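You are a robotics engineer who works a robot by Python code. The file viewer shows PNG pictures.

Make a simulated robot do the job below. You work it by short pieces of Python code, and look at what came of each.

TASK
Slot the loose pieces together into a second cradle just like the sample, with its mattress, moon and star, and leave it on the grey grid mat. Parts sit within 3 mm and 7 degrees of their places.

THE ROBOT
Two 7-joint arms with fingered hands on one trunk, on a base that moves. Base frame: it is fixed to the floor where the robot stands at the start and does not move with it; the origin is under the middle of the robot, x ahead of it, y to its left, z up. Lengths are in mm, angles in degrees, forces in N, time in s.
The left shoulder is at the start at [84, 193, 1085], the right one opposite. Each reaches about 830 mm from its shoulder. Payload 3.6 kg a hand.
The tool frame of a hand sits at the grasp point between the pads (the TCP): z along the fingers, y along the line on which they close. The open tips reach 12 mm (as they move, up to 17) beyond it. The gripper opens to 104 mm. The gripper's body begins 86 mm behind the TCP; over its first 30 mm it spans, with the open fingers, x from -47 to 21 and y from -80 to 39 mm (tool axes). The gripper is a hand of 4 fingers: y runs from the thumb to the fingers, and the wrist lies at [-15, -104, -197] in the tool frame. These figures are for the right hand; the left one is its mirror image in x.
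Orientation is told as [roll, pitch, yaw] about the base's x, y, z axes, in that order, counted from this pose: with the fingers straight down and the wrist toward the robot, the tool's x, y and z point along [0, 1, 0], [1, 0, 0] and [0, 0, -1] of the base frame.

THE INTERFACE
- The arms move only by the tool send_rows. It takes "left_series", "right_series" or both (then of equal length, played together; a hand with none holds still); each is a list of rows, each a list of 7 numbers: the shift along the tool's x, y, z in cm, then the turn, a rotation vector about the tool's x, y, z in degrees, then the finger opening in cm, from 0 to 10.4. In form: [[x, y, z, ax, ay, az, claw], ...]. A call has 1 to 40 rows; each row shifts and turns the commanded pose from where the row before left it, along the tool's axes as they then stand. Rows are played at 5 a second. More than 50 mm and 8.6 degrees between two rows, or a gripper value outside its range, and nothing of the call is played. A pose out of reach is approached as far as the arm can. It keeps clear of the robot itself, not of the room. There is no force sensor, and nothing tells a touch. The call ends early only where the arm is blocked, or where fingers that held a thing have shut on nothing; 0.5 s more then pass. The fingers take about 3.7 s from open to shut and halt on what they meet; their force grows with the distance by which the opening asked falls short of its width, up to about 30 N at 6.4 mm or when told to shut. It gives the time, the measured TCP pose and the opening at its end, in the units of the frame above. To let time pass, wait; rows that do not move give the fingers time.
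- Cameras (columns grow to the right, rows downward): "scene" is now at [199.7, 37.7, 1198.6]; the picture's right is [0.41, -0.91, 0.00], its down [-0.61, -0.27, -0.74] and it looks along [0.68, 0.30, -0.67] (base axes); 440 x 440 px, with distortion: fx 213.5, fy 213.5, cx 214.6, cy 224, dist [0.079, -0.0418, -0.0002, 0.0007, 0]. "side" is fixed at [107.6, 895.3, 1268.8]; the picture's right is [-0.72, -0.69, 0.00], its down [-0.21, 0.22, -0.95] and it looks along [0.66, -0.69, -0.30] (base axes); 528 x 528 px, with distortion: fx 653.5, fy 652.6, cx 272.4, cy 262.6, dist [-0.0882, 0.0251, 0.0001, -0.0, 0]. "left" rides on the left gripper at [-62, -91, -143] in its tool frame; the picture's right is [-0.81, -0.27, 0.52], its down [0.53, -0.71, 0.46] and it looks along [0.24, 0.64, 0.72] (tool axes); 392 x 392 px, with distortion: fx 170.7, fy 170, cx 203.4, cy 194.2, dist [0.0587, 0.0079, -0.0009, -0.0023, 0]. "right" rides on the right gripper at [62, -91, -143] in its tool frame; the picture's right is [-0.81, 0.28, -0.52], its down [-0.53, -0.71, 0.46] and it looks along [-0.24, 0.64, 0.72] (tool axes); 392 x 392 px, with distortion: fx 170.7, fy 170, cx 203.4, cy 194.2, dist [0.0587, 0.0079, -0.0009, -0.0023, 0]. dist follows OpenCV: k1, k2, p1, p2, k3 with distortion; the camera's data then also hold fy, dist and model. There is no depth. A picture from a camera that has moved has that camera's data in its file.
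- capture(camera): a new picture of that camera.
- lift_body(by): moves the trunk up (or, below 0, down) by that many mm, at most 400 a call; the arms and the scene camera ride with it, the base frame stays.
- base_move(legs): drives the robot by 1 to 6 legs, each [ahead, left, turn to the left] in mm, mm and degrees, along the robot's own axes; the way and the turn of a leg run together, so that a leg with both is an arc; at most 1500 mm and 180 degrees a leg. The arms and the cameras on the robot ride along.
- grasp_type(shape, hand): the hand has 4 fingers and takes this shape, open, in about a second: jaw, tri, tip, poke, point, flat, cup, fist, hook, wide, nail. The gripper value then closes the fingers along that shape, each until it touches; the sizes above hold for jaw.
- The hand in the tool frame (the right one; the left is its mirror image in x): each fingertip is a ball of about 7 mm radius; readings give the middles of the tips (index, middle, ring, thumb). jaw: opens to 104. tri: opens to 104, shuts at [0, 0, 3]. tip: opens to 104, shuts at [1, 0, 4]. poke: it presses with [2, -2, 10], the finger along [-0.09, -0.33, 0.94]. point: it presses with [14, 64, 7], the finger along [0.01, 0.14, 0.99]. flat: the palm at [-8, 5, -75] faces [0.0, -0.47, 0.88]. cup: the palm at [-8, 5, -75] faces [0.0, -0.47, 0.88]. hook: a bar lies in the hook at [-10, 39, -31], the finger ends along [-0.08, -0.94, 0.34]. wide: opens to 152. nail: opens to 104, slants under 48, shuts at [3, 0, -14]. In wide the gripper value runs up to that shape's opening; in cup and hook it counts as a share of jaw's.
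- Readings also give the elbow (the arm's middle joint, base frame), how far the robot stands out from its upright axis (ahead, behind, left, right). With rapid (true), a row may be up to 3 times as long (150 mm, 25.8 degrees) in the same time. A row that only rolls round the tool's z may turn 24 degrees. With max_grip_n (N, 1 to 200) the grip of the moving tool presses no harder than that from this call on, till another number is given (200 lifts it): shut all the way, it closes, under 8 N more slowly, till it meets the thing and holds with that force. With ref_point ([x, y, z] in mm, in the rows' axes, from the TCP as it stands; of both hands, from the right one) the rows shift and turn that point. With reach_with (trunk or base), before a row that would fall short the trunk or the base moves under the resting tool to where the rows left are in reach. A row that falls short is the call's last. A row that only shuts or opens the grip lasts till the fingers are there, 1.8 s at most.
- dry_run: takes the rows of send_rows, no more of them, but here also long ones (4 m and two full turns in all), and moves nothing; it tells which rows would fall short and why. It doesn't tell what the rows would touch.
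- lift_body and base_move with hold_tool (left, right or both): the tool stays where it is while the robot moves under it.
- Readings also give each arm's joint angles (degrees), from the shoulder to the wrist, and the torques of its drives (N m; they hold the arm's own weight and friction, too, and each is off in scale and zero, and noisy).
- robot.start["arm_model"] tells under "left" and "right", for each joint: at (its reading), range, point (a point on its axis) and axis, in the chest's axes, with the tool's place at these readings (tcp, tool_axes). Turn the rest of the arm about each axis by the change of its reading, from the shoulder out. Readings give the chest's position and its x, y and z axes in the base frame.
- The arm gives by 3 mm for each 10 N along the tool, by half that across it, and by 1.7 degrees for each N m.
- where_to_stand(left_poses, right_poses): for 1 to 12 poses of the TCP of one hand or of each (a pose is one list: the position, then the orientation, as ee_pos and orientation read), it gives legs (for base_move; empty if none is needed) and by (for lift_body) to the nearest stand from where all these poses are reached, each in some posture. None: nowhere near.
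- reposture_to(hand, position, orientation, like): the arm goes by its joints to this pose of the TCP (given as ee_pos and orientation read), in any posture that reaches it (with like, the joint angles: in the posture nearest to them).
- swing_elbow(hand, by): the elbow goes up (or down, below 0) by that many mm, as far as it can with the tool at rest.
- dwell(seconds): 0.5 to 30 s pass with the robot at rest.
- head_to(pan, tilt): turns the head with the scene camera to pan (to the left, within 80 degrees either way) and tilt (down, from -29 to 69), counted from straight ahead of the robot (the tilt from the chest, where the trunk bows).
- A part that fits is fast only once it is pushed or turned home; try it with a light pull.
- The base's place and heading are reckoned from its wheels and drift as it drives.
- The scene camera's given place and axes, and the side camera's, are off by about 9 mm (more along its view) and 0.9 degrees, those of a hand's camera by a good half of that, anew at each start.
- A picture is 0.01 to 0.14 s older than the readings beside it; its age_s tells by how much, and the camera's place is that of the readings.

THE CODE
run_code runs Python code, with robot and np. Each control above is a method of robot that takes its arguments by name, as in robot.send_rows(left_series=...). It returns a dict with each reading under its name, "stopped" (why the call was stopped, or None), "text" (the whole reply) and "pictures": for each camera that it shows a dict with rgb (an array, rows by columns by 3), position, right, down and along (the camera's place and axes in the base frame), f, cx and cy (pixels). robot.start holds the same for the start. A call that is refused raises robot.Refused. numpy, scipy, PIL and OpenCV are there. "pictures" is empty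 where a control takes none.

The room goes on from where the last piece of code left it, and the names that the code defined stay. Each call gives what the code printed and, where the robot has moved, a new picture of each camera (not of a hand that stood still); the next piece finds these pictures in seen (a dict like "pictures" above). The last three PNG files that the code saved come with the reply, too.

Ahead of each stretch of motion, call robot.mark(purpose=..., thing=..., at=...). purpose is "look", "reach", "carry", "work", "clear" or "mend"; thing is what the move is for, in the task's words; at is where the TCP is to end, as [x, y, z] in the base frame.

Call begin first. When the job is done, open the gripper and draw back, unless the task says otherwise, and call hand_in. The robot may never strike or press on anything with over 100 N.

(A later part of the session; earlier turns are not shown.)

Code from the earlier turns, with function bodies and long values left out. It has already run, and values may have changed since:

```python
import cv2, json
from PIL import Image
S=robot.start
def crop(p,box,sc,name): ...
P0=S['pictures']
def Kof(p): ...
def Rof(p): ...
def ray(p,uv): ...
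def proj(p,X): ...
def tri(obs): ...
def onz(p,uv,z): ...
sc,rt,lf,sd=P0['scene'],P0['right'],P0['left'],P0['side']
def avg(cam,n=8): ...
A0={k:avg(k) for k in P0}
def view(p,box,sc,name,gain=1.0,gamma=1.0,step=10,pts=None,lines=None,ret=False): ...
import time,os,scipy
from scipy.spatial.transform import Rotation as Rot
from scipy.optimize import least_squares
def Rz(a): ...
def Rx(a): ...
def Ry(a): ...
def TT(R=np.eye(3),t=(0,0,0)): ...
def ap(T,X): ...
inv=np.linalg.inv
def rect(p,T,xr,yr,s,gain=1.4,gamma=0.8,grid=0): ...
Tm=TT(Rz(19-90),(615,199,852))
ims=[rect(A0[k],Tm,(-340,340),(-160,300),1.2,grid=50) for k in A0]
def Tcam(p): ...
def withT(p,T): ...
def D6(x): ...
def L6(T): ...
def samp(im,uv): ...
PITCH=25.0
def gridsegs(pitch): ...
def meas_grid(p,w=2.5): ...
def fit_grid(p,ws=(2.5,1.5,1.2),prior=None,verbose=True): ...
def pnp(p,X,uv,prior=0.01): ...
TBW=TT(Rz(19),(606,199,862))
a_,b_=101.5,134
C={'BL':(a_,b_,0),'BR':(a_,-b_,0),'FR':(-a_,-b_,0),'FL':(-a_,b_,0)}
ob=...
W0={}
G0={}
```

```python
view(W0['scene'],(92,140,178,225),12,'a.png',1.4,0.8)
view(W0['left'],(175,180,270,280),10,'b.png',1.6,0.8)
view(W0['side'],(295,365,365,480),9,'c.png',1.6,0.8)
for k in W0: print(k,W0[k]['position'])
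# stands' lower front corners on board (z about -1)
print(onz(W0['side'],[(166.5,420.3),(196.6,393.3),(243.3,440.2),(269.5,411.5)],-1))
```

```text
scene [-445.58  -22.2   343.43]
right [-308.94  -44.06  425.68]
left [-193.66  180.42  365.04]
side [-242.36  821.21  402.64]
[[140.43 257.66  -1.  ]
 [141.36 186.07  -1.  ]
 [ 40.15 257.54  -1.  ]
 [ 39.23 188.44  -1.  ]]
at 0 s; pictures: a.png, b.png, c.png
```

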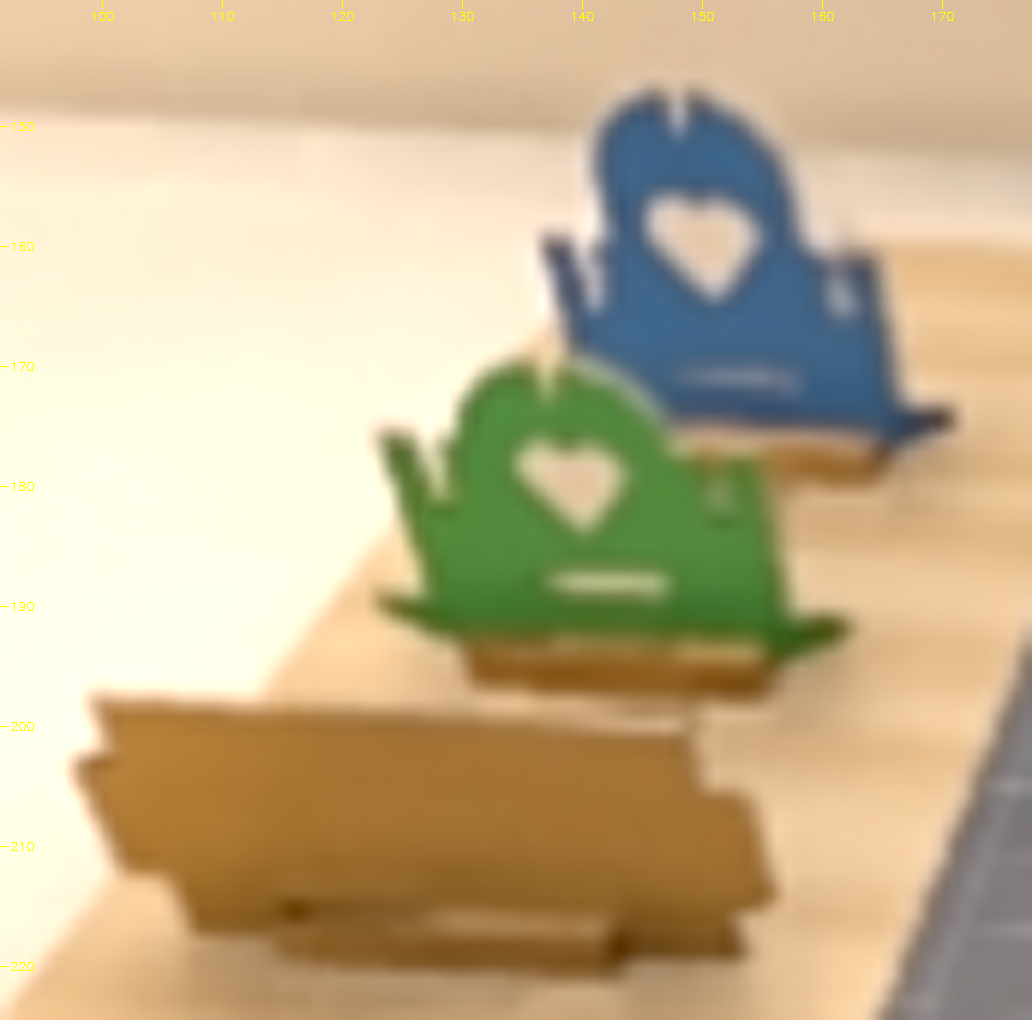

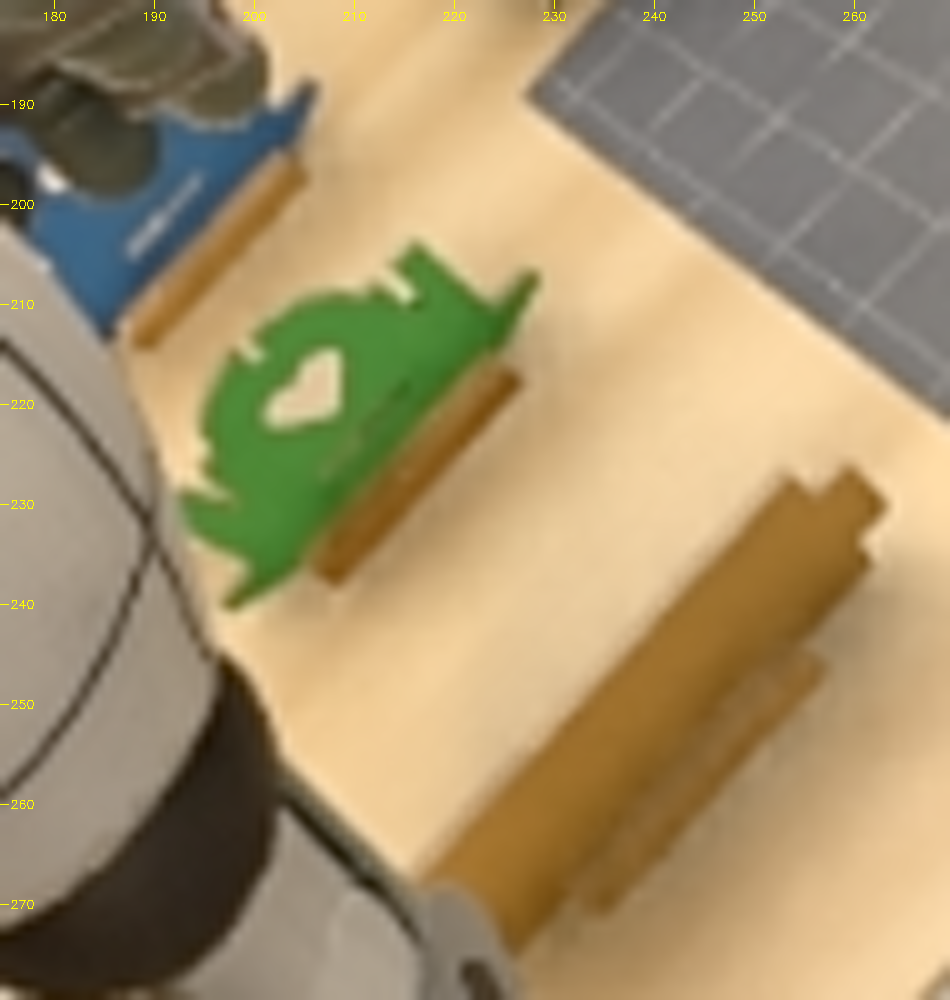

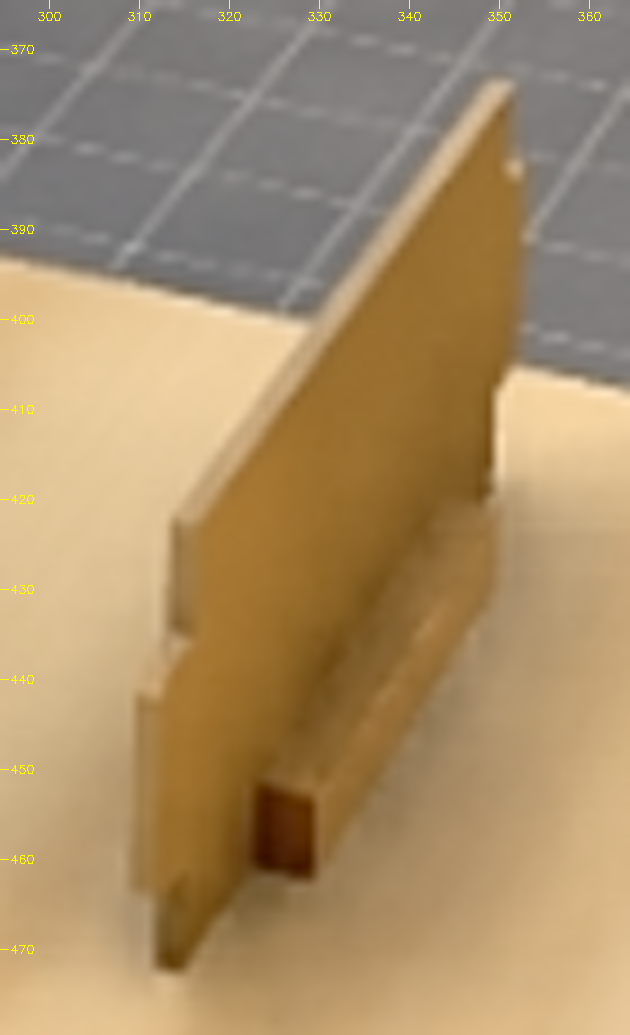

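```python
sc,rt,lf,sd=[W0[k] for k in('scene','right','left','side')]
print('green heart tip',tri([(sc,(140.2,184)),(sd,(251.2,394)),(lf,(208.4,221.2))]))
print('blue heart tip',tri([(sc,(151,164.7)),(sd,(175.2,370.6))]))
print('floor TR',tri([(sc,(149.1,200.3)),(sd,(351.7,374.2)),(lf,(253.3,226.8))]))
print('floor TL',tri([(sc,(98.8,197.6)),(sd,(316.7,422.5))]))
# upright plane frame: X=-y (right), Y=up, Z=-x (toward robot)
Rup=np.array([[0,0,-1],[-1,0,0],[0,1,0.]])
def upl(x,y,z=0): return TT(Rup,(x,y,z))
ims=[np.hstack([rect(p,upl(x,223),(-75,75),(-8,115),3.6,1.6,grid=10) for p in (sd,sc,lf)]) for x in (148.3,48.3,-51.7)]
Image.fromarray(np.vstack(ims)).save('a.png')
view(sc,(275,168,360,236),12,'b.png',1.4,0.8)
view(sd,(308,260,435,330),10,'c.png',1.6,0.8)
```

```text
green heart tip (array([ 45.29, 225.52,  39.55]), [array([ 0., -0.]), array([0.2, 0.2]), array([-0.1, -0.1])])
blue heart tip (array([145.73, 225.67,  47.45]), [array([ 0. , -0.2]), array([0.2, 0.5])])
floor TR (array([-53.26, 166.42,  58.29]), [array([-0.4,  0.1]), array([-0.6, -0. ]), array([ 0.5, -0.3])])
floor TL (array([-53.95, 282.37,  58.84]), [array([-0.,  0.]), array([-0., -0.])])
at 0 s; pictures: a.png, b.png, c.png
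```

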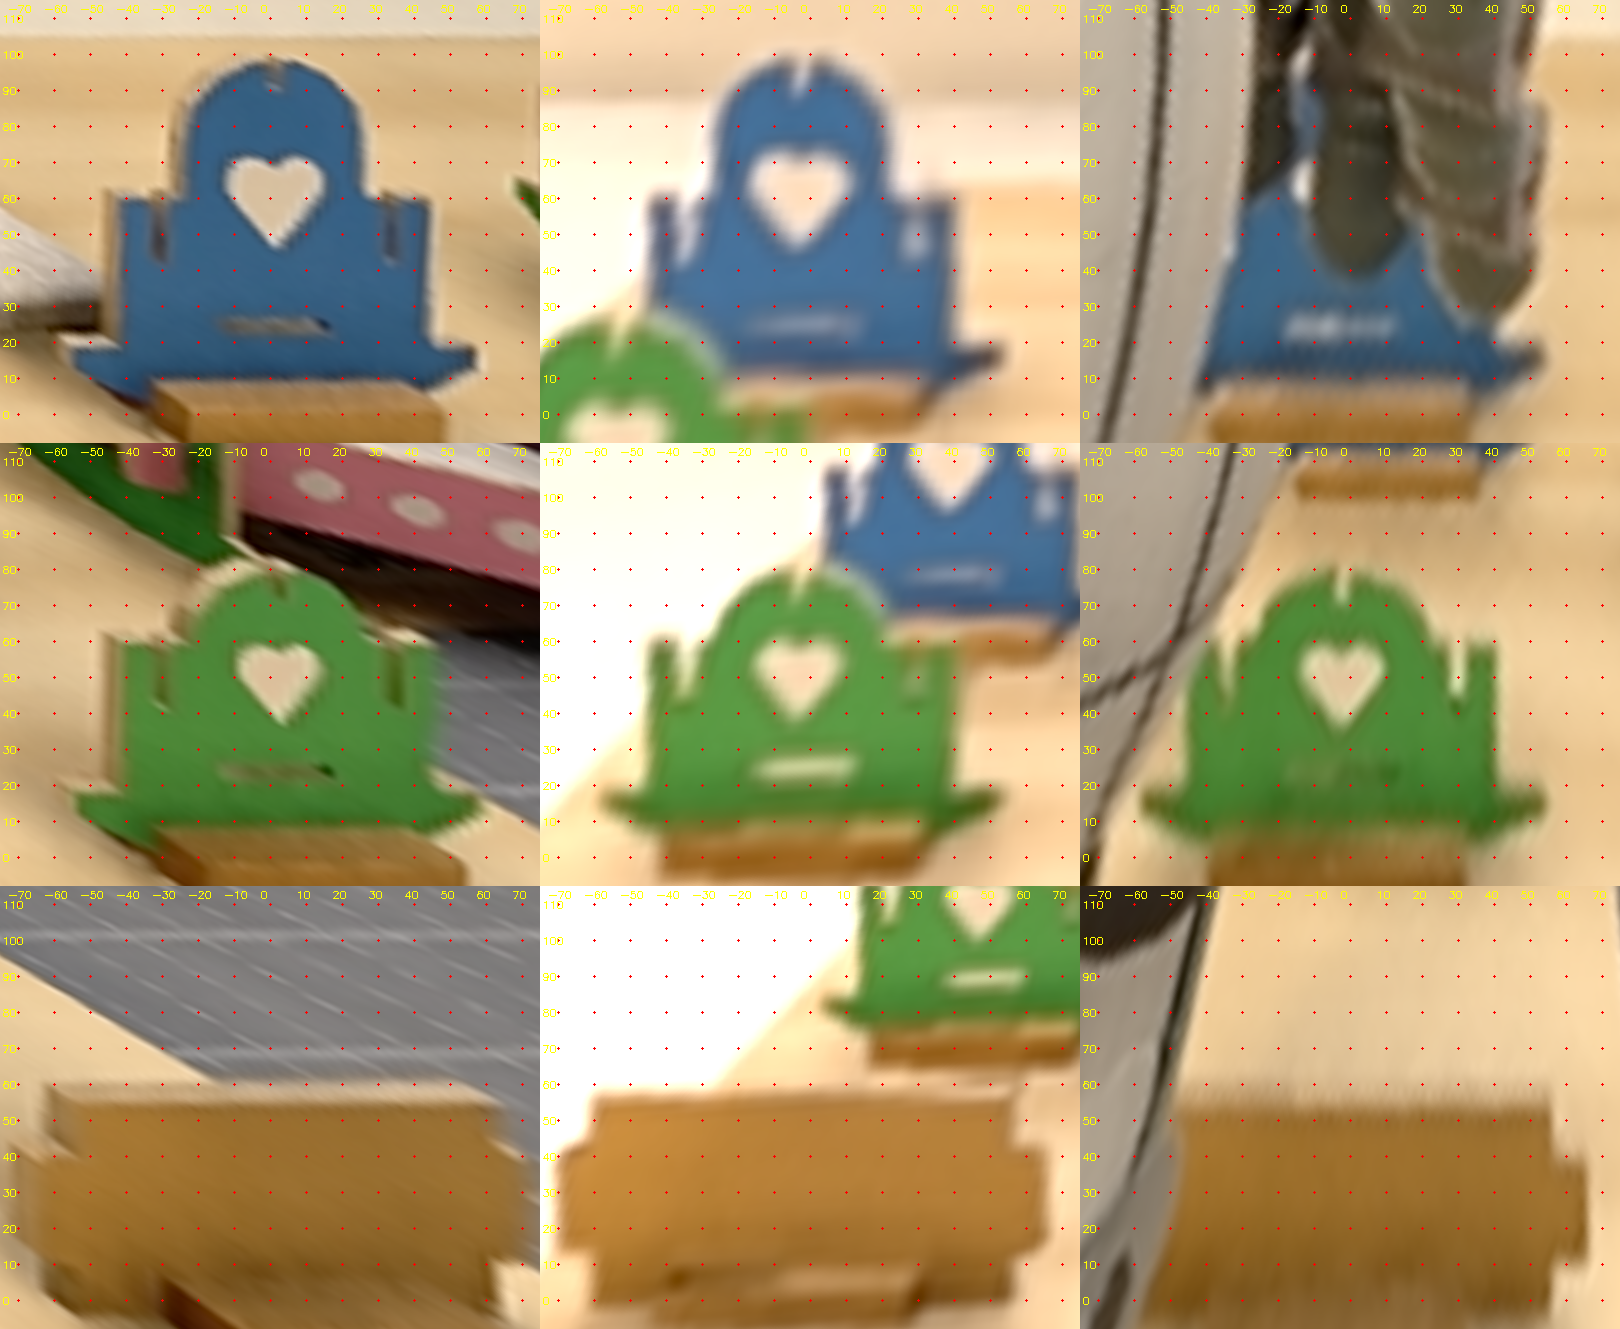

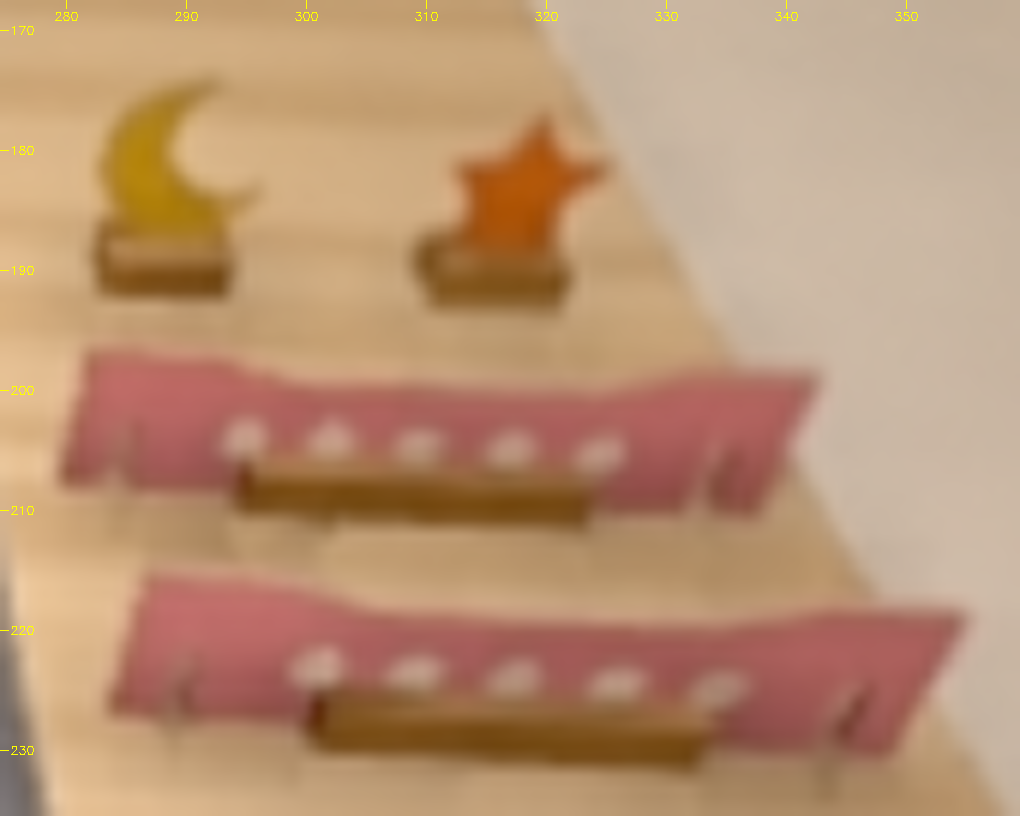

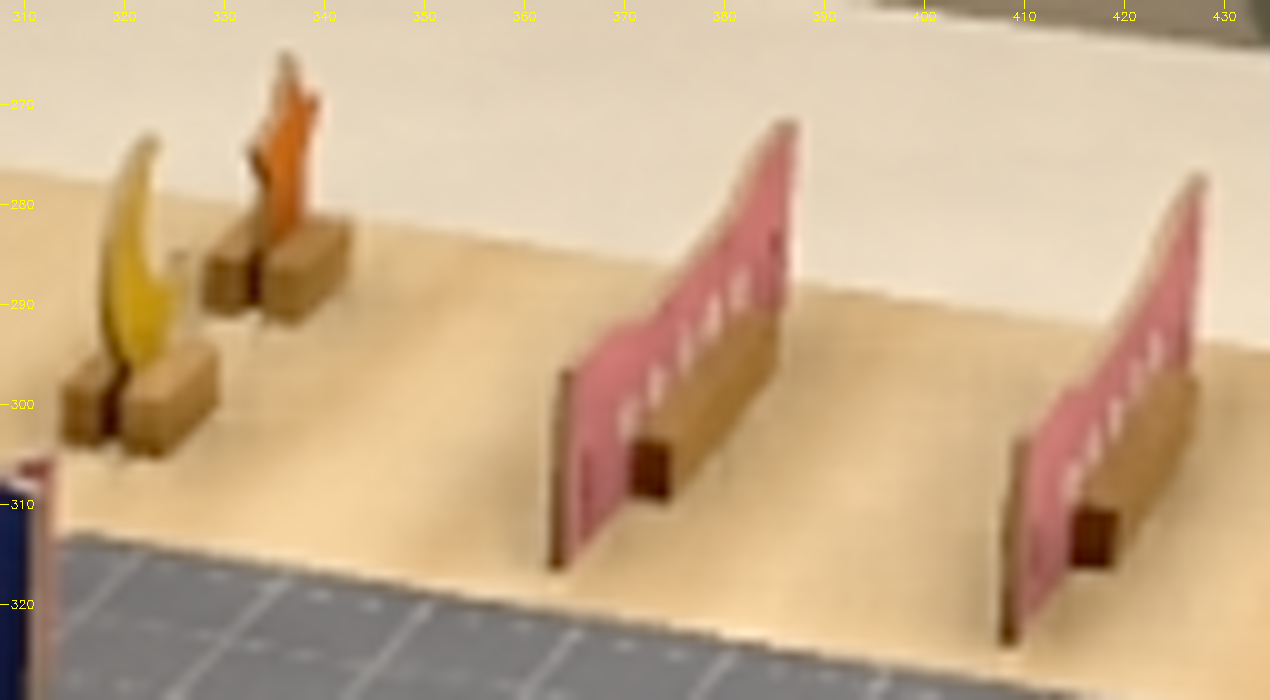

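```python
AM=S['arm_model']
R00=np.array([[0,1,0],[1,0,0],[0,0,-1.]]).T
def Rori(o): return Rot.from_euler('xyz',o,degrees=True).as_matrix()@R00
def oriof(R): return Rot.from_matrix(R[:3,:3]@R00.T).as_euler('xyz',degrees=True)
def Ttool(r,h): return TT(Rori(r[h+'_orientation']),r[h+'_ee_pos'])
def Tchest(r): return TT(np.array(r['chest axes']).T,r['chest position'])
def rotax(a,th):
    a=np.array(a)/np.linalg.norm(a);K=np.array([[0,-a[2],a[1]],[a[2],0,-a[0]],[-a[1],a[0],0]]);t=np.radians(th)
    return np.eye(3)+np.sin(t)*K+(1-np.cos(t))*K@K
def fk(h,q,full=False):
    m=AM[h];T=np.eye(4);pts=[];axs=[]
    for i in range(7):
        p=np.array(m['point'][i]);R=rotax(m['axis'][i],q[i]-m['at'][i])
        pts.append(ap(T,p));axs.append(T[:3,:3]@m['axis'][i])
        T=T@TT(R,p-R@p)
    E=T@TT(np.array(m['tool_axes']).T,m['tcp'])
    return (E,np.array(pts),np.array(axs)) if full else E
def jac(h,q):
    E,pts,axs=fk(h,q,True)
    return E,np.vstack([np.cross(axs,E[:3,3]-pts).T*np.pi/180,axs.T]),pts
def ik(h,Tc,q0,center=0.0,it=60):
    q=np.array(q0,float);rg=np.array(AM[h]['range'])
    for i in range(it):
        E,J,pts=jac(h,q)
        e=np.r_[Tc[:3,3]-E[:3,3],np.degrees(Rot.from_matrix(Tc[:3,:3]@E[:3,:3].T).as_rotvec())]
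        w=np.array([1,1,1,4,4,4.]);Jw=J*w[:,None]
        Jp=Jw.T@inv(Jw@Jw.T+0.02*np.eye(6));dq=Jp@(e*w)
        if center and i<it-8:
            g=np.exp(-(q-rg[:,0])/15)-np.exp(-(rg[:,1]-q)/15)
            n=np.linalg.svd(Jw)[2][-1]; dq+=n*np.clip(center*(n@g)*20,-5,5)
        dq*=min(1,12/max(np.abs(dq).max(),1e-9));q=np.clip(q+dq,rg[:,0],rg[:,1])
    return q,np.linalg.norm(e*w),np.minimum(q-rg[:,0],rg[:,1]-q).min(),pts
def PW(p,o): return TT(Rori(o),p)
keys={'left':[('floor',PW((-53,224,34),(0,0,0))),('j1',PW((-100,0,150),(0,-90,0))),('j1b',PW((-60,0,130),(0,-70,0))),('blue',PW((147,225,44),(0,0,0))),('j2',PW((-20,60,50),(0,0,-90))),('matt',PW((230,235,15),(0,0,-90))),('mput',PW((-20,0,45),(0,0,0)))],
'right':[('green',PW((47,225,44),(0,0,0))),('j1',PW((-100,-60,168),(0,0,90))),('j1b',TT(Ry(20)@Rori((0,0,90)),(-55,-60,148))),('j2',PW((-20,-60,50),(0,0,90))),('rail',PW((-50,-225,25),(0,0,0))),('rput',PW((-50,0,50),(0,0,0))),('star',PW((120,-260,25),(0,0,0))),('mput',PW((-20,60,110),(0,0,0)))]}
for dist,up in ((640,0),(540,0),(540,80)):
    print('dist',dist,'up',up)
    Tb=TT(np.eye(3),(dist,0,866));Tch=TT(np.eye(3),(0,0,up))@Tchest(S)
    for h in keys:
        q=S[h+'_joint angles']
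        for n,T in keys[h]:
            q,e,m,pts=ik(h,inv(Tch)@Tb@T,q,1.0)
            print('  ',h,n,q.round(0),'err %.1f margin %.0f'%(e,m),'elbowW',ap(inv(Tb)@Tch,pts[3]).round(0))
```

```text
dist 640 up 0
   left floor [104.  55. -63. 108.  55. -79.  49.] err 0.0 margin 36 elbowW [-362.  433.  166.]
   left j1 [ 67.  22. -67. 118. -82. -69.  83.] err 0.0 margin 26 elbowW [-379.  284.  -23.]
   left j1b [ 67.  17. -57. 121. -54. -68.  64.] err 0.0 margin 23 elbowW [-371.  260.  -26.]
   left blue [118.  12. -45.  23.  44. -63.   5.] err 0.0 margin 21 elbowW [-245.  239.  209.]
   left j2 [117.  24. -69.  59. 106. -82. -56.] err 0.0 margin 33 elbowW [-259.  293.  194.]
   left matt [120.  15. -66.  11. 102. -71. -97.] err 154.4 margin 9 elbowW [-253.  275.  201.]
   left mput [ 162.   16. -139.   99.   75.  -40. -172.] err 387.6 margin 0 elbowW [-300.  262.  387.]
   right green [ 126.  -21.  -93.   21. -116.   67. -123.] err 161.0 margin 2 elbowW [-279.  -44.  227.]
   right j1 [ 114.   23.  -43.   78.  -85.  101. -172.] err 172.2 margin 0 elbowW [-261. -299.  194.]
   right j1b [ 130.    2.  -51.   12.  -84.  110. -172.] err 277.6 margin 0 elbowW [-246. -183.  268.]
   right j2 [ 114.   14.  -54.   45.  -88.   90. -172.] err 282.7 margin 0 elbowW [-248. -246.  187.]
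   right rail [ 116.   57.  -80.  107. -122.   71. -127.] err 0.0 margin 37 elbowW [-363. -440.  199.]
   right rput [ 131.   22.  -94.   98. -120.   79. -101.] err 0.0 margin 36 elbowW [-258. -285.  256.]
   right star [ 125.   30.  -93.   45.  -99.   54. -161.] err 0.0 margin 11 elbowW [-270. -323.  225.]
   right mput [ 136.    9.  -91.   79. -113.   80. -108.] err 0.0 margin 32 elbowW [-250. -215.  286.]
dist 540 up 0
   left floor [ 99.  68. -60. 131.  56. -83.  60.] err 0.0 margin 13 elbowW [-320.  472.  175.]
   left j1 [ 54.  22. -70. 133. -93. -70.  72.] err 0.0 margin 11 elbowW [-341.  281.  -59.]
   left j1b [ 51.  13. -59. 137. -65. -70.  52.] err 0.0 margin 7 elbowW [-346.  240.  -71.]
   left blue [101.  36. -47.  79.  47. -81.  29.] err 0.0 margin 34 elbowW [-201.  357.  137.]
   left j2 [112.  39. -68.  94. 104. -75. -38.] err 0.0 margin 40 elbowW [-199.  368.  176.]
   left matt [119.  22. -68.  22. 105. -84. -90.] err 84.3 margin 20 elbowW [-148.  254.  218.]
   left mput [131.  26. -94. 114.  59. -86.  90.] err 0.0 margin 29 elbowW [-164.  301.  256.]
   right green [ 129.  -21.  -94.   51. -118.   78. -104.] err 0.0 margin 2 elbowW [-175.  -55.  244.]
   right j1 [ 104.   28.  -32.  108.  -82.  105. -172.] err 90.7 margin 0 elbowW [-180. -326.  148.]
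   right j1b [ 105.   19.  -34.   80.  -80.  113. -172.] err 116.1 margin 0 elbowW [-163. -282.  150.]
   right j2 [ 100.   31.  -49.   91.  -88.   89. -172.] err 180.0 margin 0 elbowW [-191. -334.  127.]
   right rail [ 106.   69.  -69.  131. -124.   79. -118.] err 0.0 margin 13 elbowW [-321. -474.  187.]
   right rput [ 136.   26.  -97.  120. -118.   86.  -83.] err 0.0 margin 24 elbowW [-168. -302.  279.]
   right star [ 123.   51.  -89.   86. -113.   61. -139.] err 0.0 margin 33 elbowW [-236. -417.  219.]
   right mput [ 141.   14.  -93.  104. -110.   87.  -90.] err 0.0 margin 28 elbowW [-159. -242.  310.]
dist 540 up 80
   left floor [ 76.  64. -49. 130.  42. -78.  58.] err 0.0 margin 14 elbowW [-336.  464.  196.]
   left j1 [  45.   23.  -69.  121. -106.  -70.   89.] err 0.0 margin 23 elbowW [-385.  288.    9.]
   left j1b [ 43.  18. -60. 127. -78. -63.  70.] err 0.0 margin 17 elbowW [-392.  264.    0.]
   left blue [ 92.  35. -47.  78.  41. -73.  29.] err 0.0 margin 42 elbowW [-216.  354.  177.]
   left j2 [101.  39. -67.  94.  97. -71. -42.] err 0.0 margin 44 elbowW [-210.  366.  209.]
   left matt [112.  21. -65.  22. 102. -80. -94.] err 92.0 margin 20 elbowW [-149.  251.  261.]
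   left mput [117.  26. -94. 113.  45. -86.  91.] err 0.0 margin 29 elbowW [-163.  301.  266.]
   right green [ 119.  -21.  -97.   50. -126.   73. -101.] err 0.0 margin 2 elbowW [-176.  -52.  275.]
   right j1 [  97.   36.  -41.  113.  -85.   93. -172.] err 115.0 margin 0 elbowW [-209. -360.  200.]
   right j1b [  97.   23.  -38.   83.  -83.  106. -172.] err 142.8 margin 0 elbowW [-181. -297.  188.]
   right j2 [  95.   33.  -56.   90.  -89.   78. -172.] err 204.3 margin 0 elbowW [-205. -343.  184.]
   right rail [  93.   68.  -72.  129. -138.   71. -115.] err 0.0 margin 15 elbowW [-327. -472.  235.]
   right rput [ 128.   25. -104.  120. -130.   83.  -78.] err 0.0 margin 24 elbowW [-160. -297.  313.]
   right star [ 117.   50.  -94.   84. -119.   52. -134.] err 0.0 margin 38 elbowW [-234. -413.  272.]
   right mput [ 134.   14.  -99.  106. -120.   83.  -84.] err 0.0 margin 32 elbowW [-149. -240.  349.]
at 0 s; pictures: none, as the robot has not moved
```

```python
def circ3(p,c,r):
    d=c-p['position'];d/=np.linalg.norm(d);a=np.cross(d,[0.1,0.2,1]);a/=np.linalg.norm(a);b=np.cross(d,a)
    t=np.linspace(0,2*np.pi,40)[:,None];return proj(p,c+r*(a*np.cos(t)+b*np.sin(t)))
TBW=TT(Rz(19.4),(603,199,870))
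def tipsW(r,h): return ap(inv(TBW)@Ttool(r,h),r[h+'_fingertips'])
tw=np.vstack([tipsW(S,'left'),tipsW(S,'right')])
view(sd,(300,140,470,280),6,'a.png',2,0.7,lines=[circ3(sd,c,7) for c in tw])
i1=view(sc,(20,40,150,170),6,'',2,0.7,lines=[circ3(sc,c,7) for c in tw],ret=True);i2=view(sc,(310,50,440,180),6,'',2,0.7,lines=[circ3(sc,c,7) for c in tw],ret=True)
Image.fromarray(np.hstack([i1,i2])).save('b.png')
i1=view(lf,(120,140,260,330),5,'',2,0.7,lines=[circ3(lf,c,7) for c in tw[:4]],ret=True);i2=view(rt,(160,140,300,330),5,'',2,0.7,lines=[circ3(rt,c,7) for c in tw[4:]],ret=True)
Image.fromarray(np.hstack([i1,i2])).save('c.png')
```

```text
at 0 s; pictures: a.png, b.png, c.png
```

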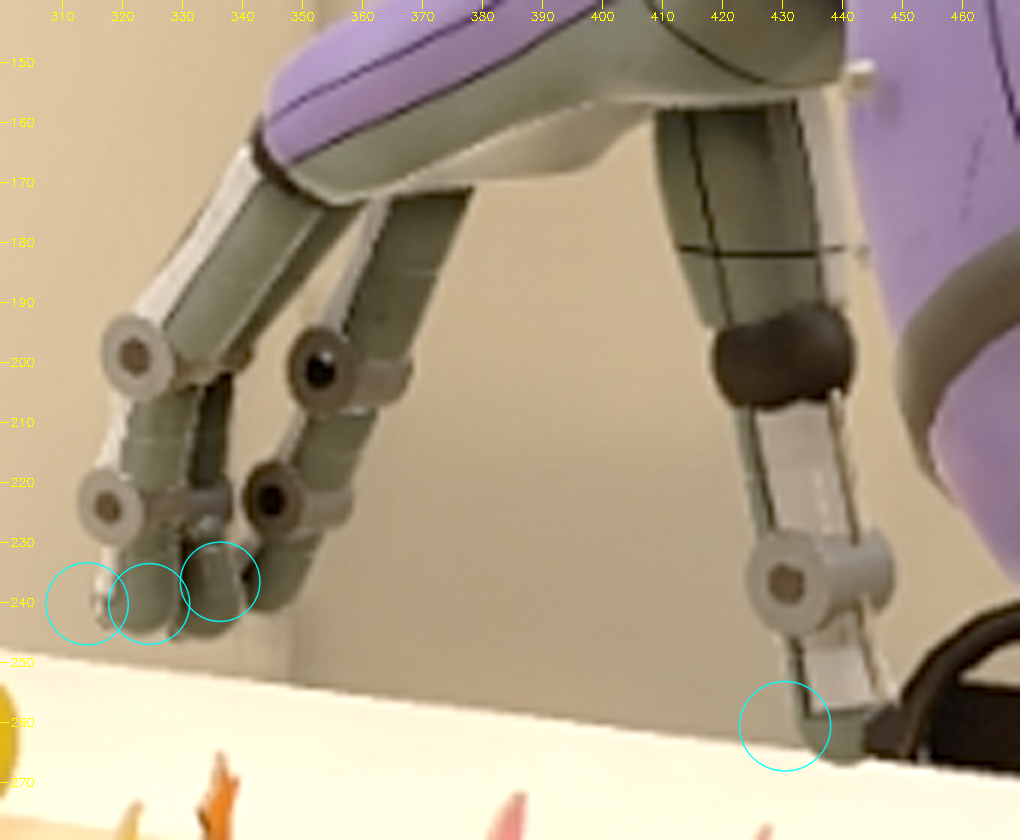

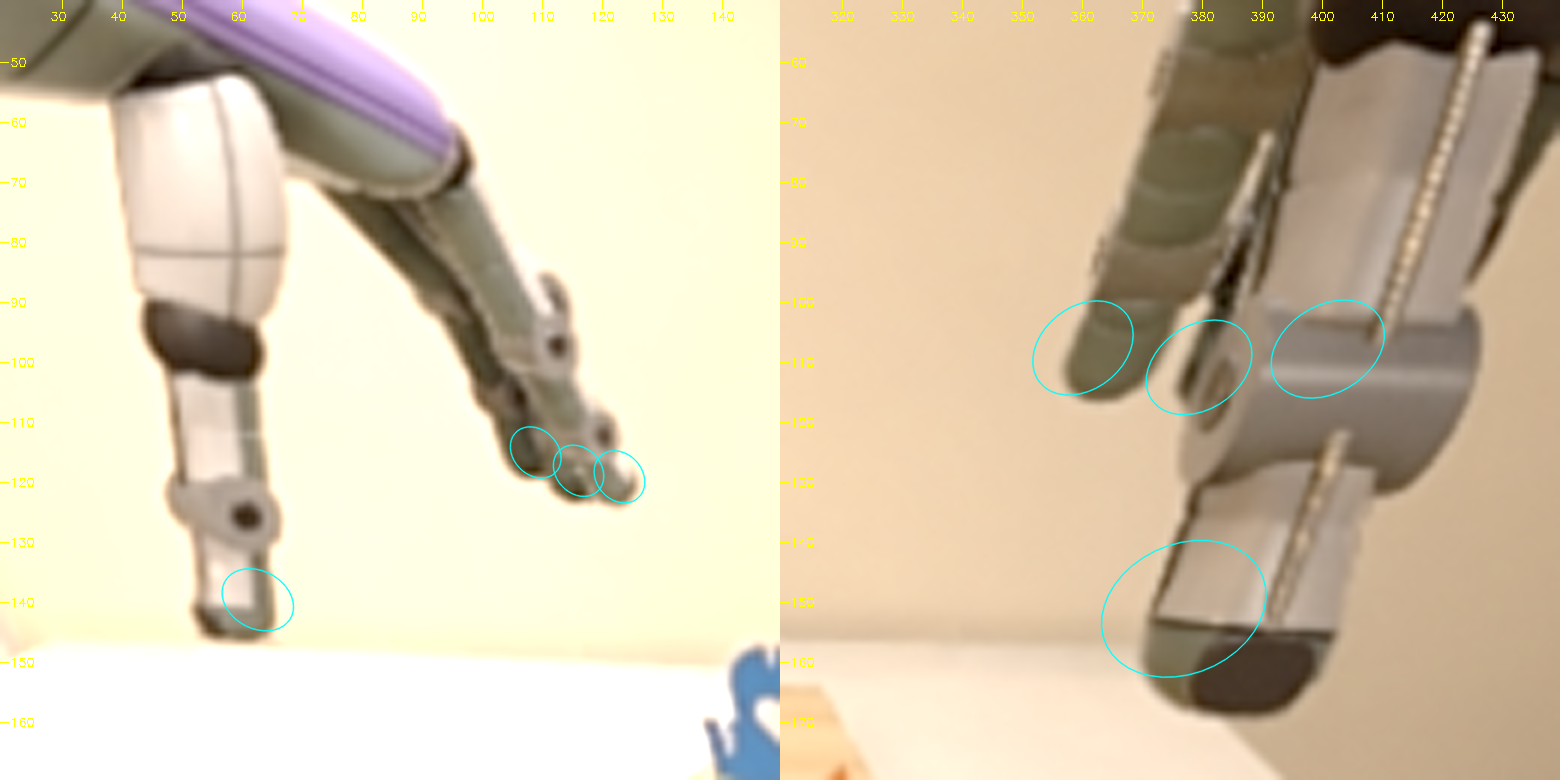

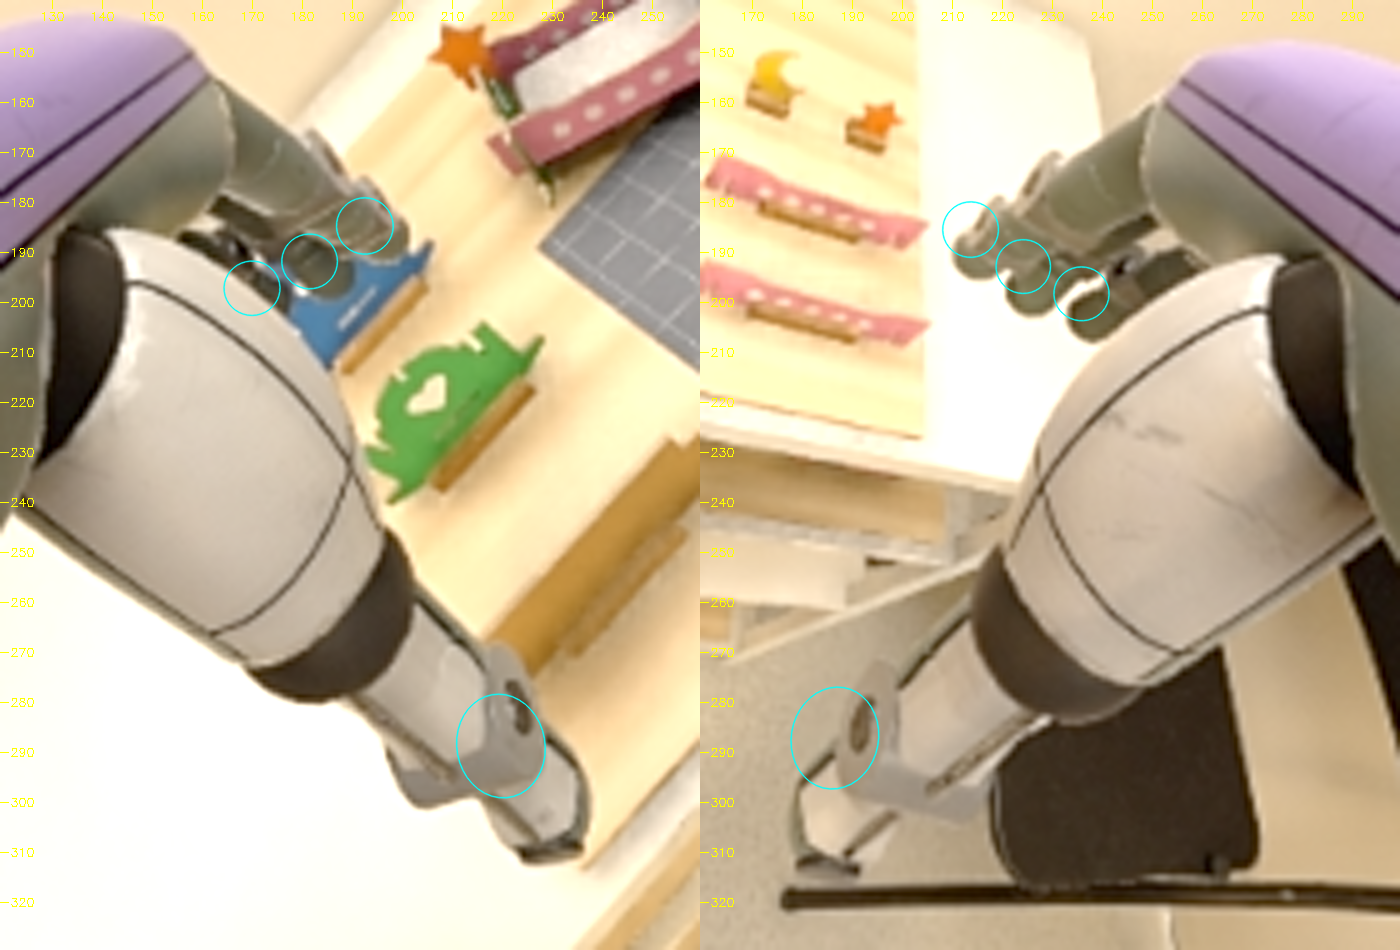

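```python
tob=[('side','left',2,(322,239)),('side','left',1,(334,239.5)),('side','left',0,(344,235)),('side','left',3,(439,260)),
('scene','left',3,(58.5,140.5)),('scene','left',0,(121,119.5)),('scene','left',1,(114.5,118.5)),('scene','left',2,(107,115)),('scene','right',3,(386,157)),('scene','right',0,(365,108.5)),
('left','left',0,(195.7,187)),('left','left',1,(185,193.5)),('left','left',3,(229,301)),
('right','right',0,(215,189.5)),('right','right',1,(226,197)),('right','right',2,(236.5,202)),('right','right',3,(187,306))]
cams=list(W0)
def res(x,fixp=None):
    T=TT(Rz(x[3]),x[:3]);pit=fixp or x[4];R=[];Q={}
    for i,k in enumerate(cams):
        Q[k]=withT(W0[k],Tcam(W0[k])@D6(x[5+6*i:11+6*i]));M=G0[k]
        R.append(((proj(Q[k],M[:,:3]*pit)-M[:,3:5])*M[:,5:7]).sum(1)/{'scene':.3,'side':.08,'left':.12,'right':.15}[k])
        R.append(L6(inv(Tcam(A0[k]))@T@Tcam(Q[k]))/np.array([6,6,10,.6,.6,.6])*(1 if k in('scene','side') else 1.8))
    for k,h,j,uv in tob: R.append((proj(Q[k],ap(inv(T)@Ttool(S,h),S[h+'_fingertips'][j]))[0]-uv)/1.5)
    return np.concatenate(R)
for fp in (None,25):
    r=least_squares(res,np.r_[610,200,868,19.4,25,np.zeros(24)],loss='soft_l1',args=(fp,))
    print(r.x[:5],r.cost,(r.fun[-34:]*1.5).round(1))
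    for i,k in enumerate(cams): print(k,L6(inv(Tcam(A0[k]))@TT(Rz(r.x[3]),r.x[:3])@Tcam(W0[k])@D6(r.x[5+6*i:11+6*i])),r.x[5+6*i:11+6*i])
```

```text
[611.68 202.58 868.06  19.44  25.01] 155.15733510241435 [ 0.8  0.3 -1.  -0.2  0.7  0.6  1.4 -0.2  0.1  0.3 -0.1  0.  -0.6 -0.  -0.4  0.3 -0.2 -1.   0.1  0.5  0.1  0.2 -0.8  0.9 -2.5 -2.1 -0.1  1.4 -0.3  1.3  1.2
  2.   0.  -5.1]
scene [  2.76  -8.77 -11.29   0.83  -0.54  -0.31] [-0.88 -0.93 -0.75 -0.1   0.09 -0.02]
right [-4.51 -3.78  6.77  0.54  0.07  0.25] [ 0.44  0.24  0.09  0.02 -0.05  0.01]
left [-0.69 -0.19 10.91  0.06 -0.03 -0.12] [-0.3  -0.1  -0.19 -0.02  0.02  0.01]
side [-2.35 -2.15 -0.32  0.29  0.3  -0.29] [-0.01 -0.1  -0.51 -0.   -0.    0.  ]
[611.59 202.58 868.21  19.44  28.59] 155.17639946708465 [ 0.7  0.4 -1.1 -0.1  0.7  0.7  1.3 -0.2  0.   0.3 -0.2  0.  -0.6 -0.  -0.4  0.3 -0.2 -1.   0.1  0.5  0.   0.2 -0.8  1.  -2.6 -2.  -0.   1.4 -0.2  1.4  1.3
  2.   0.1 -4.9]
scene [  2.85  -8.83 -11.17   0.83  -0.56  -0.31] [-0.79 -0.93 -0.47 -0.1   0.08 -0.02]
right [-4.55 -3.83  6.87  0.54  0.07  0.25] [ 0.32  0.2   0.34  0.02 -0.05  0.01]
left [-0.62 -0.23 10.95  0.06 -0.03 -0.12] [-0.19 -0.13  0.03 -0.02  0.02  0.01]
side [-2.18 -2.2   0.09  0.29  0.3  -0.29] [ 0.04 -0.03 -0.   -0.   -0.    0.  ]
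at 0 s; pictures: none, as the robot has not moved
```

```python
TBW=TT(Rz(19.44),(611.6,202.6,868.2))
HE0={'right':np.array([-4.55,-3.83,6.87,0.54,0.07,0.25]),'left':np.array([-0.62,-0.23,10.95,0.06,-0.03,-0.12]),'scene':np.array([2.85,-8.83,-11.17,0.83,-0.56,-0.31])}
def ik2(h,Tc,q0,c=1.0):
    rg=np.array(AM[h]['range'])
    def f(q):
        E=fk(h,q)
        return np.r_[Tc[:3,3]-E[:3,3],4*np.degrees(Rot.from_matrix(Tc[:3,:3]@E[:3,:3].T).as_rotvec()),c*3*np.exp(-(q-rg[:,0])/20),c*3*np.exp(-(rg[:,1]-q)/20),0.002*(q-q0)]
    r=least_squares(f,np.clip(q0,rg[:,0]+.1,rg[:,1]-.1),bounds=(rg[:,0],rg[:,1]),max_nfev=150)
    q=r.x;return q,np.linalg.norm(r.fun[:6]),np.minimum(q-rg[:,0],rg[:,1]-q).min(),fk(h,q,True)[1]
psi=-28
TC=TT(Rz(psi),(-20,0,0));TJ=TT(Rz(psi)@Ry(15),(-40,30,120))
keys={'left':[('floor',PW((-53,224,34),(0,0,0))),('j1',TJ@PW((0,10,25),(0,-90,0))),('blue',PW((147,225,44),(0,0,0))),('j2',TC@PW((0,60,50),(0,0,-90))),('matt',TT(Ry(-25)@Rori((0,0,-90)),(230,235,15))),('mput',TC@PW((0,0,45),(0,0,0)))],
'right':[('green',PW((47,225,44),(0,0,0))),('greenup',PW((47,225,110),(0,0,0))),('j1',TJ@PW((0,-60,44),(0,0,90))),('j2',TC@PW((0,-60,50),(0,0,90))),('rail',PW((-50,-225,25),(0,0,0))),('rput',TC@PW((-32,0,50),(0,0,0))),('star',PW((120,-260,25),(0,0,0))),('mput',TC@PW((0,60,110),(0,0,0)))]}
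for dist,lat,hd in ((520,20,0),(500,20,5)):
    print('dist',dist,lat,hd)
    Tb=inv(TT(Rz(hd),(-dist,lat,-868)));Tch=Tchest(S)
    for h in keys:
        for n,T in keys[h]:
            q,e,m,pts=ik2(h,inv(Tch)@Tb@T,np.array(S[h+'_joint angles']))
            print('  ',h,n,q.round(0),'err %.1f margin %.0f'%(e,m),'elbowW',ap(inv(Tb)@Tch,pts[3]).round(0))
```

```text
dist 520 20 0
   left floor [120.  69. -83. 136.  58. -80.  69.] err 0.1 margin 8 elbowW [-295.  493.  212.]
   left j1 [ 57.  42. -50. 140. -48. -41.  79.] err 0.1 margin 4 elbowW [-318.  404.   -2.]
   left blue [118.  44. -78.  86.  61. -71.  44.] err 0.0 margin 44 elbowW [-190.  408.  201.]
   left j2 [123.  27. -83.  75. 123. -83. -71.] err 0.0 margin 32 elbowW [-144.  330.  218.]
   left matt [ 119.   17.  -57.   12.   99.  -75. -110.] err 4.3 margin 10 elbowW [-129.  280.  206.]
   left mput [124.  31. -86. 117.  61. -75.  62.] err 0.0 margin 27 elbowW [-152.  347.  223.]
   right green [ 130.  -14.  -94.   65. -119.   82.  -98.] err 0.1 margin 9 elbowW [-142.  -67.  247.]
   right greenup [ 138.  -15.  -91.   62. -112.   84. -102.] err 0.1 margin 8 elbowW [-150.  -64.  288.]
   right j1 [ 108.   35.  -43.  106.  -83.   92. -169.] err 0.1 margin 3 elbowW [-173. -338.  166.]
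   right j2 [ 130.   53.  -92.  121.  -90.   54. -172.] err 4.6 margin 0 elbowW [-225. -404.  240.]
   right rail [ 115.   76.  -79.  134. -122.   74. -118.] err 0.1 margin 10 elbowW [-331. -468.  206.]
   right rput [ 147.   15. -107.  117. -104.   93.  -52.] err 0.0 margin 22 elbowW [-148. -226.  332.]
   right star [ 124.   56.  -90.   91. -113.   61. -139.] err 0.0 margin 33 elbowW [-237. -416.  219.]
   right mput [ 149.    9. -102.   97. -100.   95.  -67.] err 0.0 margin 20 elbowW [-150. -192.  345.]
dist 500 20 5
   left floor [123.  63. -86. 137.  57. -80.  71.] err 0.1 margin 7 elbowW [-288.  497.  216.]
   left j1 [ 62.  38. -57. 140. -48. -42.  78.] err 0.1 margin 4 elbowW [-312.  405.   -4.]
   left blue [119.  39. -79.  87.  61. -71.  46.] err 0.0 margin 44 elbowW [-186.  413.  204.]
   left j2 [123.  22. -83.  76. 123. -83. -70.] err 0.0 margin 32 elbowW [-141.  334.  218.]
   left matt [ 119.   12.  -61.   14.  102.  -75. -108.] err 1.4 margin 12 elbowW [-127.  288.  204.]
   left mput [125.  25. -87. 117.  61. -74.  63.] err 0.0 margin 27 elbowW [-147.  348.  227.]
   right green [ 133.   -6.  -97.   77. -117.   84.  -89.] err 0.0 margin 17 elbowW [-102.  -75.  262.]
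   right greenup [ 140.   -7.  -93.   74. -110.   87.  -94.] err 0.0 margin 16 elbowW [-110.  -75.  301.]
   right j1 [ 105.   45.  -39.  115.  -80.   90. -164.] err 0.1 margin 8 elbowW [-151. -351.  166.]
   right j2 [ 126.   63.  -87.  128.  -92.   57. -170.] err 0.2 margin 2 elbowW [-208. -413.  226.]
   right rail [ 100.   87.  -65.  141. -122.   73. -117.] err 0.1 margin 3 elbowW [-329. -470.  212.]
   right rput [ 149.   20. -108.  124. -102.   95.  -46.] err 0.0 margin 20 elbowW [-115. -222.  339.]
   right star [ 120.   68.  -85.  101. -115.   64. -137.] err 0.0 margin 35 elbowW [-230. -429.  211.]
   right mput [ 151.   15. -103.  106.  -98.   97.  -61.] err 0.0 margin 18 elbowW [-118. -196.  353.]
at 0 s; pictures: none, as the robot has not moved
```

```python
tgt=ap(TBW,(-525,20,0))-[0.1,-0.7,0];th=19.54
al=(Rz(-(th/2-0.1))@tgt)[:2]/np.sinc(np.radians(th/2)/np.pi);print(tgt,al)
robot.mark(purpose='reach',thing='loose pieces of the cradle',at=[round(float(v)) for v in (Rz(19.5)@np.array(S['left_ee_pos'])+[tgt[0],tgt[1],0])])
r=robot.base_move(legs=[[float(al[0]),float(al[1]),th]])
print(r['text'])
r=robot.head_to(pan=0,tilt=42.2)
print(r['text'])
```

```text
[109.77  47.43 868.2 ] [116.75  28.45]
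time: 1.8
left_ee_pos: [412.2, 546.0, 1097.8]
left_orientation: [0.0, 0.0, 19.7]
left_grip_width: 103.7
left_shape: jaw
left_fingertips: [[-6.4, 57.5, 2.6], [11.4, 59.1, 3.5], [27.7, 59.6, 0.4], [0.3, -59.4, 2.5]]
left_joint angles: [99.1, 68.3, -13.3, 111.7, 77.5, -112.2, 27.1]
left_joint torques: [10.45, 3.15, 5.21, 0.43, -0.36, 0.55, 0.1]
left_elbow: [147.7, 567.0, 1060.5]
right_ee_pos: [510.0, 181.0, 1156.5]
right_orientation: [0.0, 0.0, 19.7]
right_grip_width: 103.6
right_shape: jaw
right_fingertips: [[6.2, 57.9, 2.7], [-11.7, 59.4, 4.4], [-27.7, 58.5, -0.1], [-0.1, -59.1, 2.0]]
right_joint angles: [149.1, 21.1, -62.8, 109.8, -92.6, 115.2, -94.4]
right_joint torques: [13.16, 1.32, 6.6, -3.54, -0.77, -0.11, 0.11]
right_elbow: [536.0, -100.3, 1228.0]
trunk travel left (down, up): [-315.0, 221.0]
robot x, y, heading: [113.9, 43.6, 19.8]
stands out: [527.0, 281.0, 554.0, 348.0]
chest position: [175.3, 70.6, 1096.1]
chest axes: [[0.7853, 0.2805, -0.5519], [-0.3365, 0.9417, -0.0001], [0.5197, 0.1858, 0.8339]]
head pan, tilt: [23.9, 42.2]
time: 2.8
left_ee_pos: [412.1, 546.0, 1098.1]
left_orientation: [0.0, 0.0, 19.7]
left_grip_width: 103.7
left_shape: jaw
left_fingertips: [[-6.4, 57.5, 2.6], [11.4, 59.1, 3.5], [27.7, 59.6, 0.4], [0.3, -59.4, 2.5]]
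left_joint angles: [99.1, 68.2, -13.3, 111.6, 77.5, -112.2, 27.1]
left_joint torques: [9.91, 3.59, 5.21, 1.04, -0.36, 0.57, 0.12]
left_elbow: [147.7, 567.0, 1060.5]
right_ee_pos: [510.1, 181.0, 1156.7]
right_orientation: [0.0, 0.0, 19.7]
right_grip_width: 103.6
right_shape: jaw
right_fingertips: [[6.2, 57.9, 2.7], [-11.7, 59.4, 4.4], [-27.7, 58.5, -0.1], [-0.1, -59.1, 2.0]]
right_joint angles: [149.1, 21.1, -62.8, 109.8, -92.6, 115.2, -94.4]
right_joint torques: [13.3, 1.29, 6.32, -2.94, -0.76, -0.11, 0.08]
right_elbow: [536.2, -96.5, 1224.7]
trunk travel left (down, up): [-315.0, 221.0]
robot x, y, heading: [114.2, 43.7, 19.8]
stands out: [527.0, 281.0, 554.0, 348.0]
chest position: [175.4, 70.6, 1096.1]
chest axes: [[0.7853, 0.2809, -0.5517], [-0.3368, 0.9416, 0.0], [0.5194, 0.1858, 0.8341]]
head pan, tilt: [23.9, 42.2]
cut short: leg 1
at 3 s; pictures: scene, right, left, side
```

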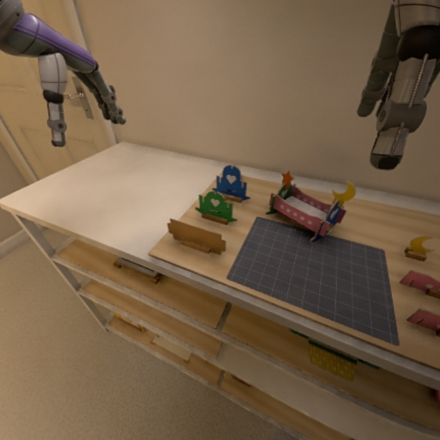

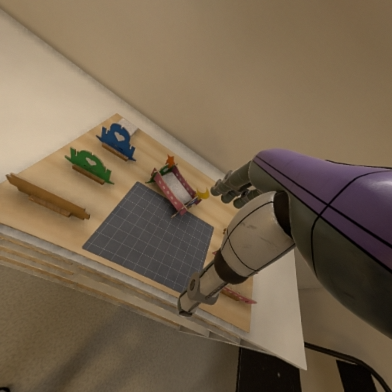

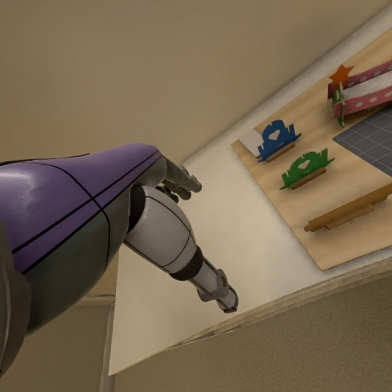

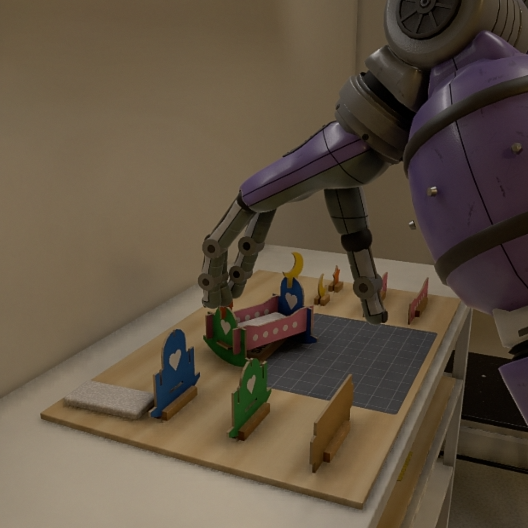

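```python
print(r['stopped'], r.keys())
RS=r
A1={k:avg(k) for k in cams}
HE0['side']=np.zeros(6)
W1={};G1={}
for k in ('scene','right','left'):
    p=withT(A1[k],inv(TBW)@Tcam(A1[k])@D6(HE0[k]))
    W1[k]=p
gl=lambda p:[proj(p,s) for s in gridsegs(25)]
view(W1['scene'],(140,150,440,360),4,'a.png',1.4,0.8,lines=gl(W1['scene']))
view(W1['right'],(0,100,260,330),4,'b.png',1.4,0.8,lines=gl(W1['right']))
```

```text
None dict_keys(['stopped', 'text', 'time', 'left_ee_pos', 'left_orientation', 'left_grip_width', 'left_shape', 'left_fingertips', 'left_joint angles', 'left_joint torques', 'left_elbow', 'right_ee_pos', 'right_orientation', 'right_grip_width', 'right_shape', 'right_fingertips', 'right_joint angles', 'right_joint torques', 'right_elbow', 'trunk travel left (down, up)', 'robot x, y, heading', 'stands out', 'chest position', 'chest axes', 'head pan, tilt', 'cut short', 'pictures'])
at 3 s; pictures: a.png, b.png
```

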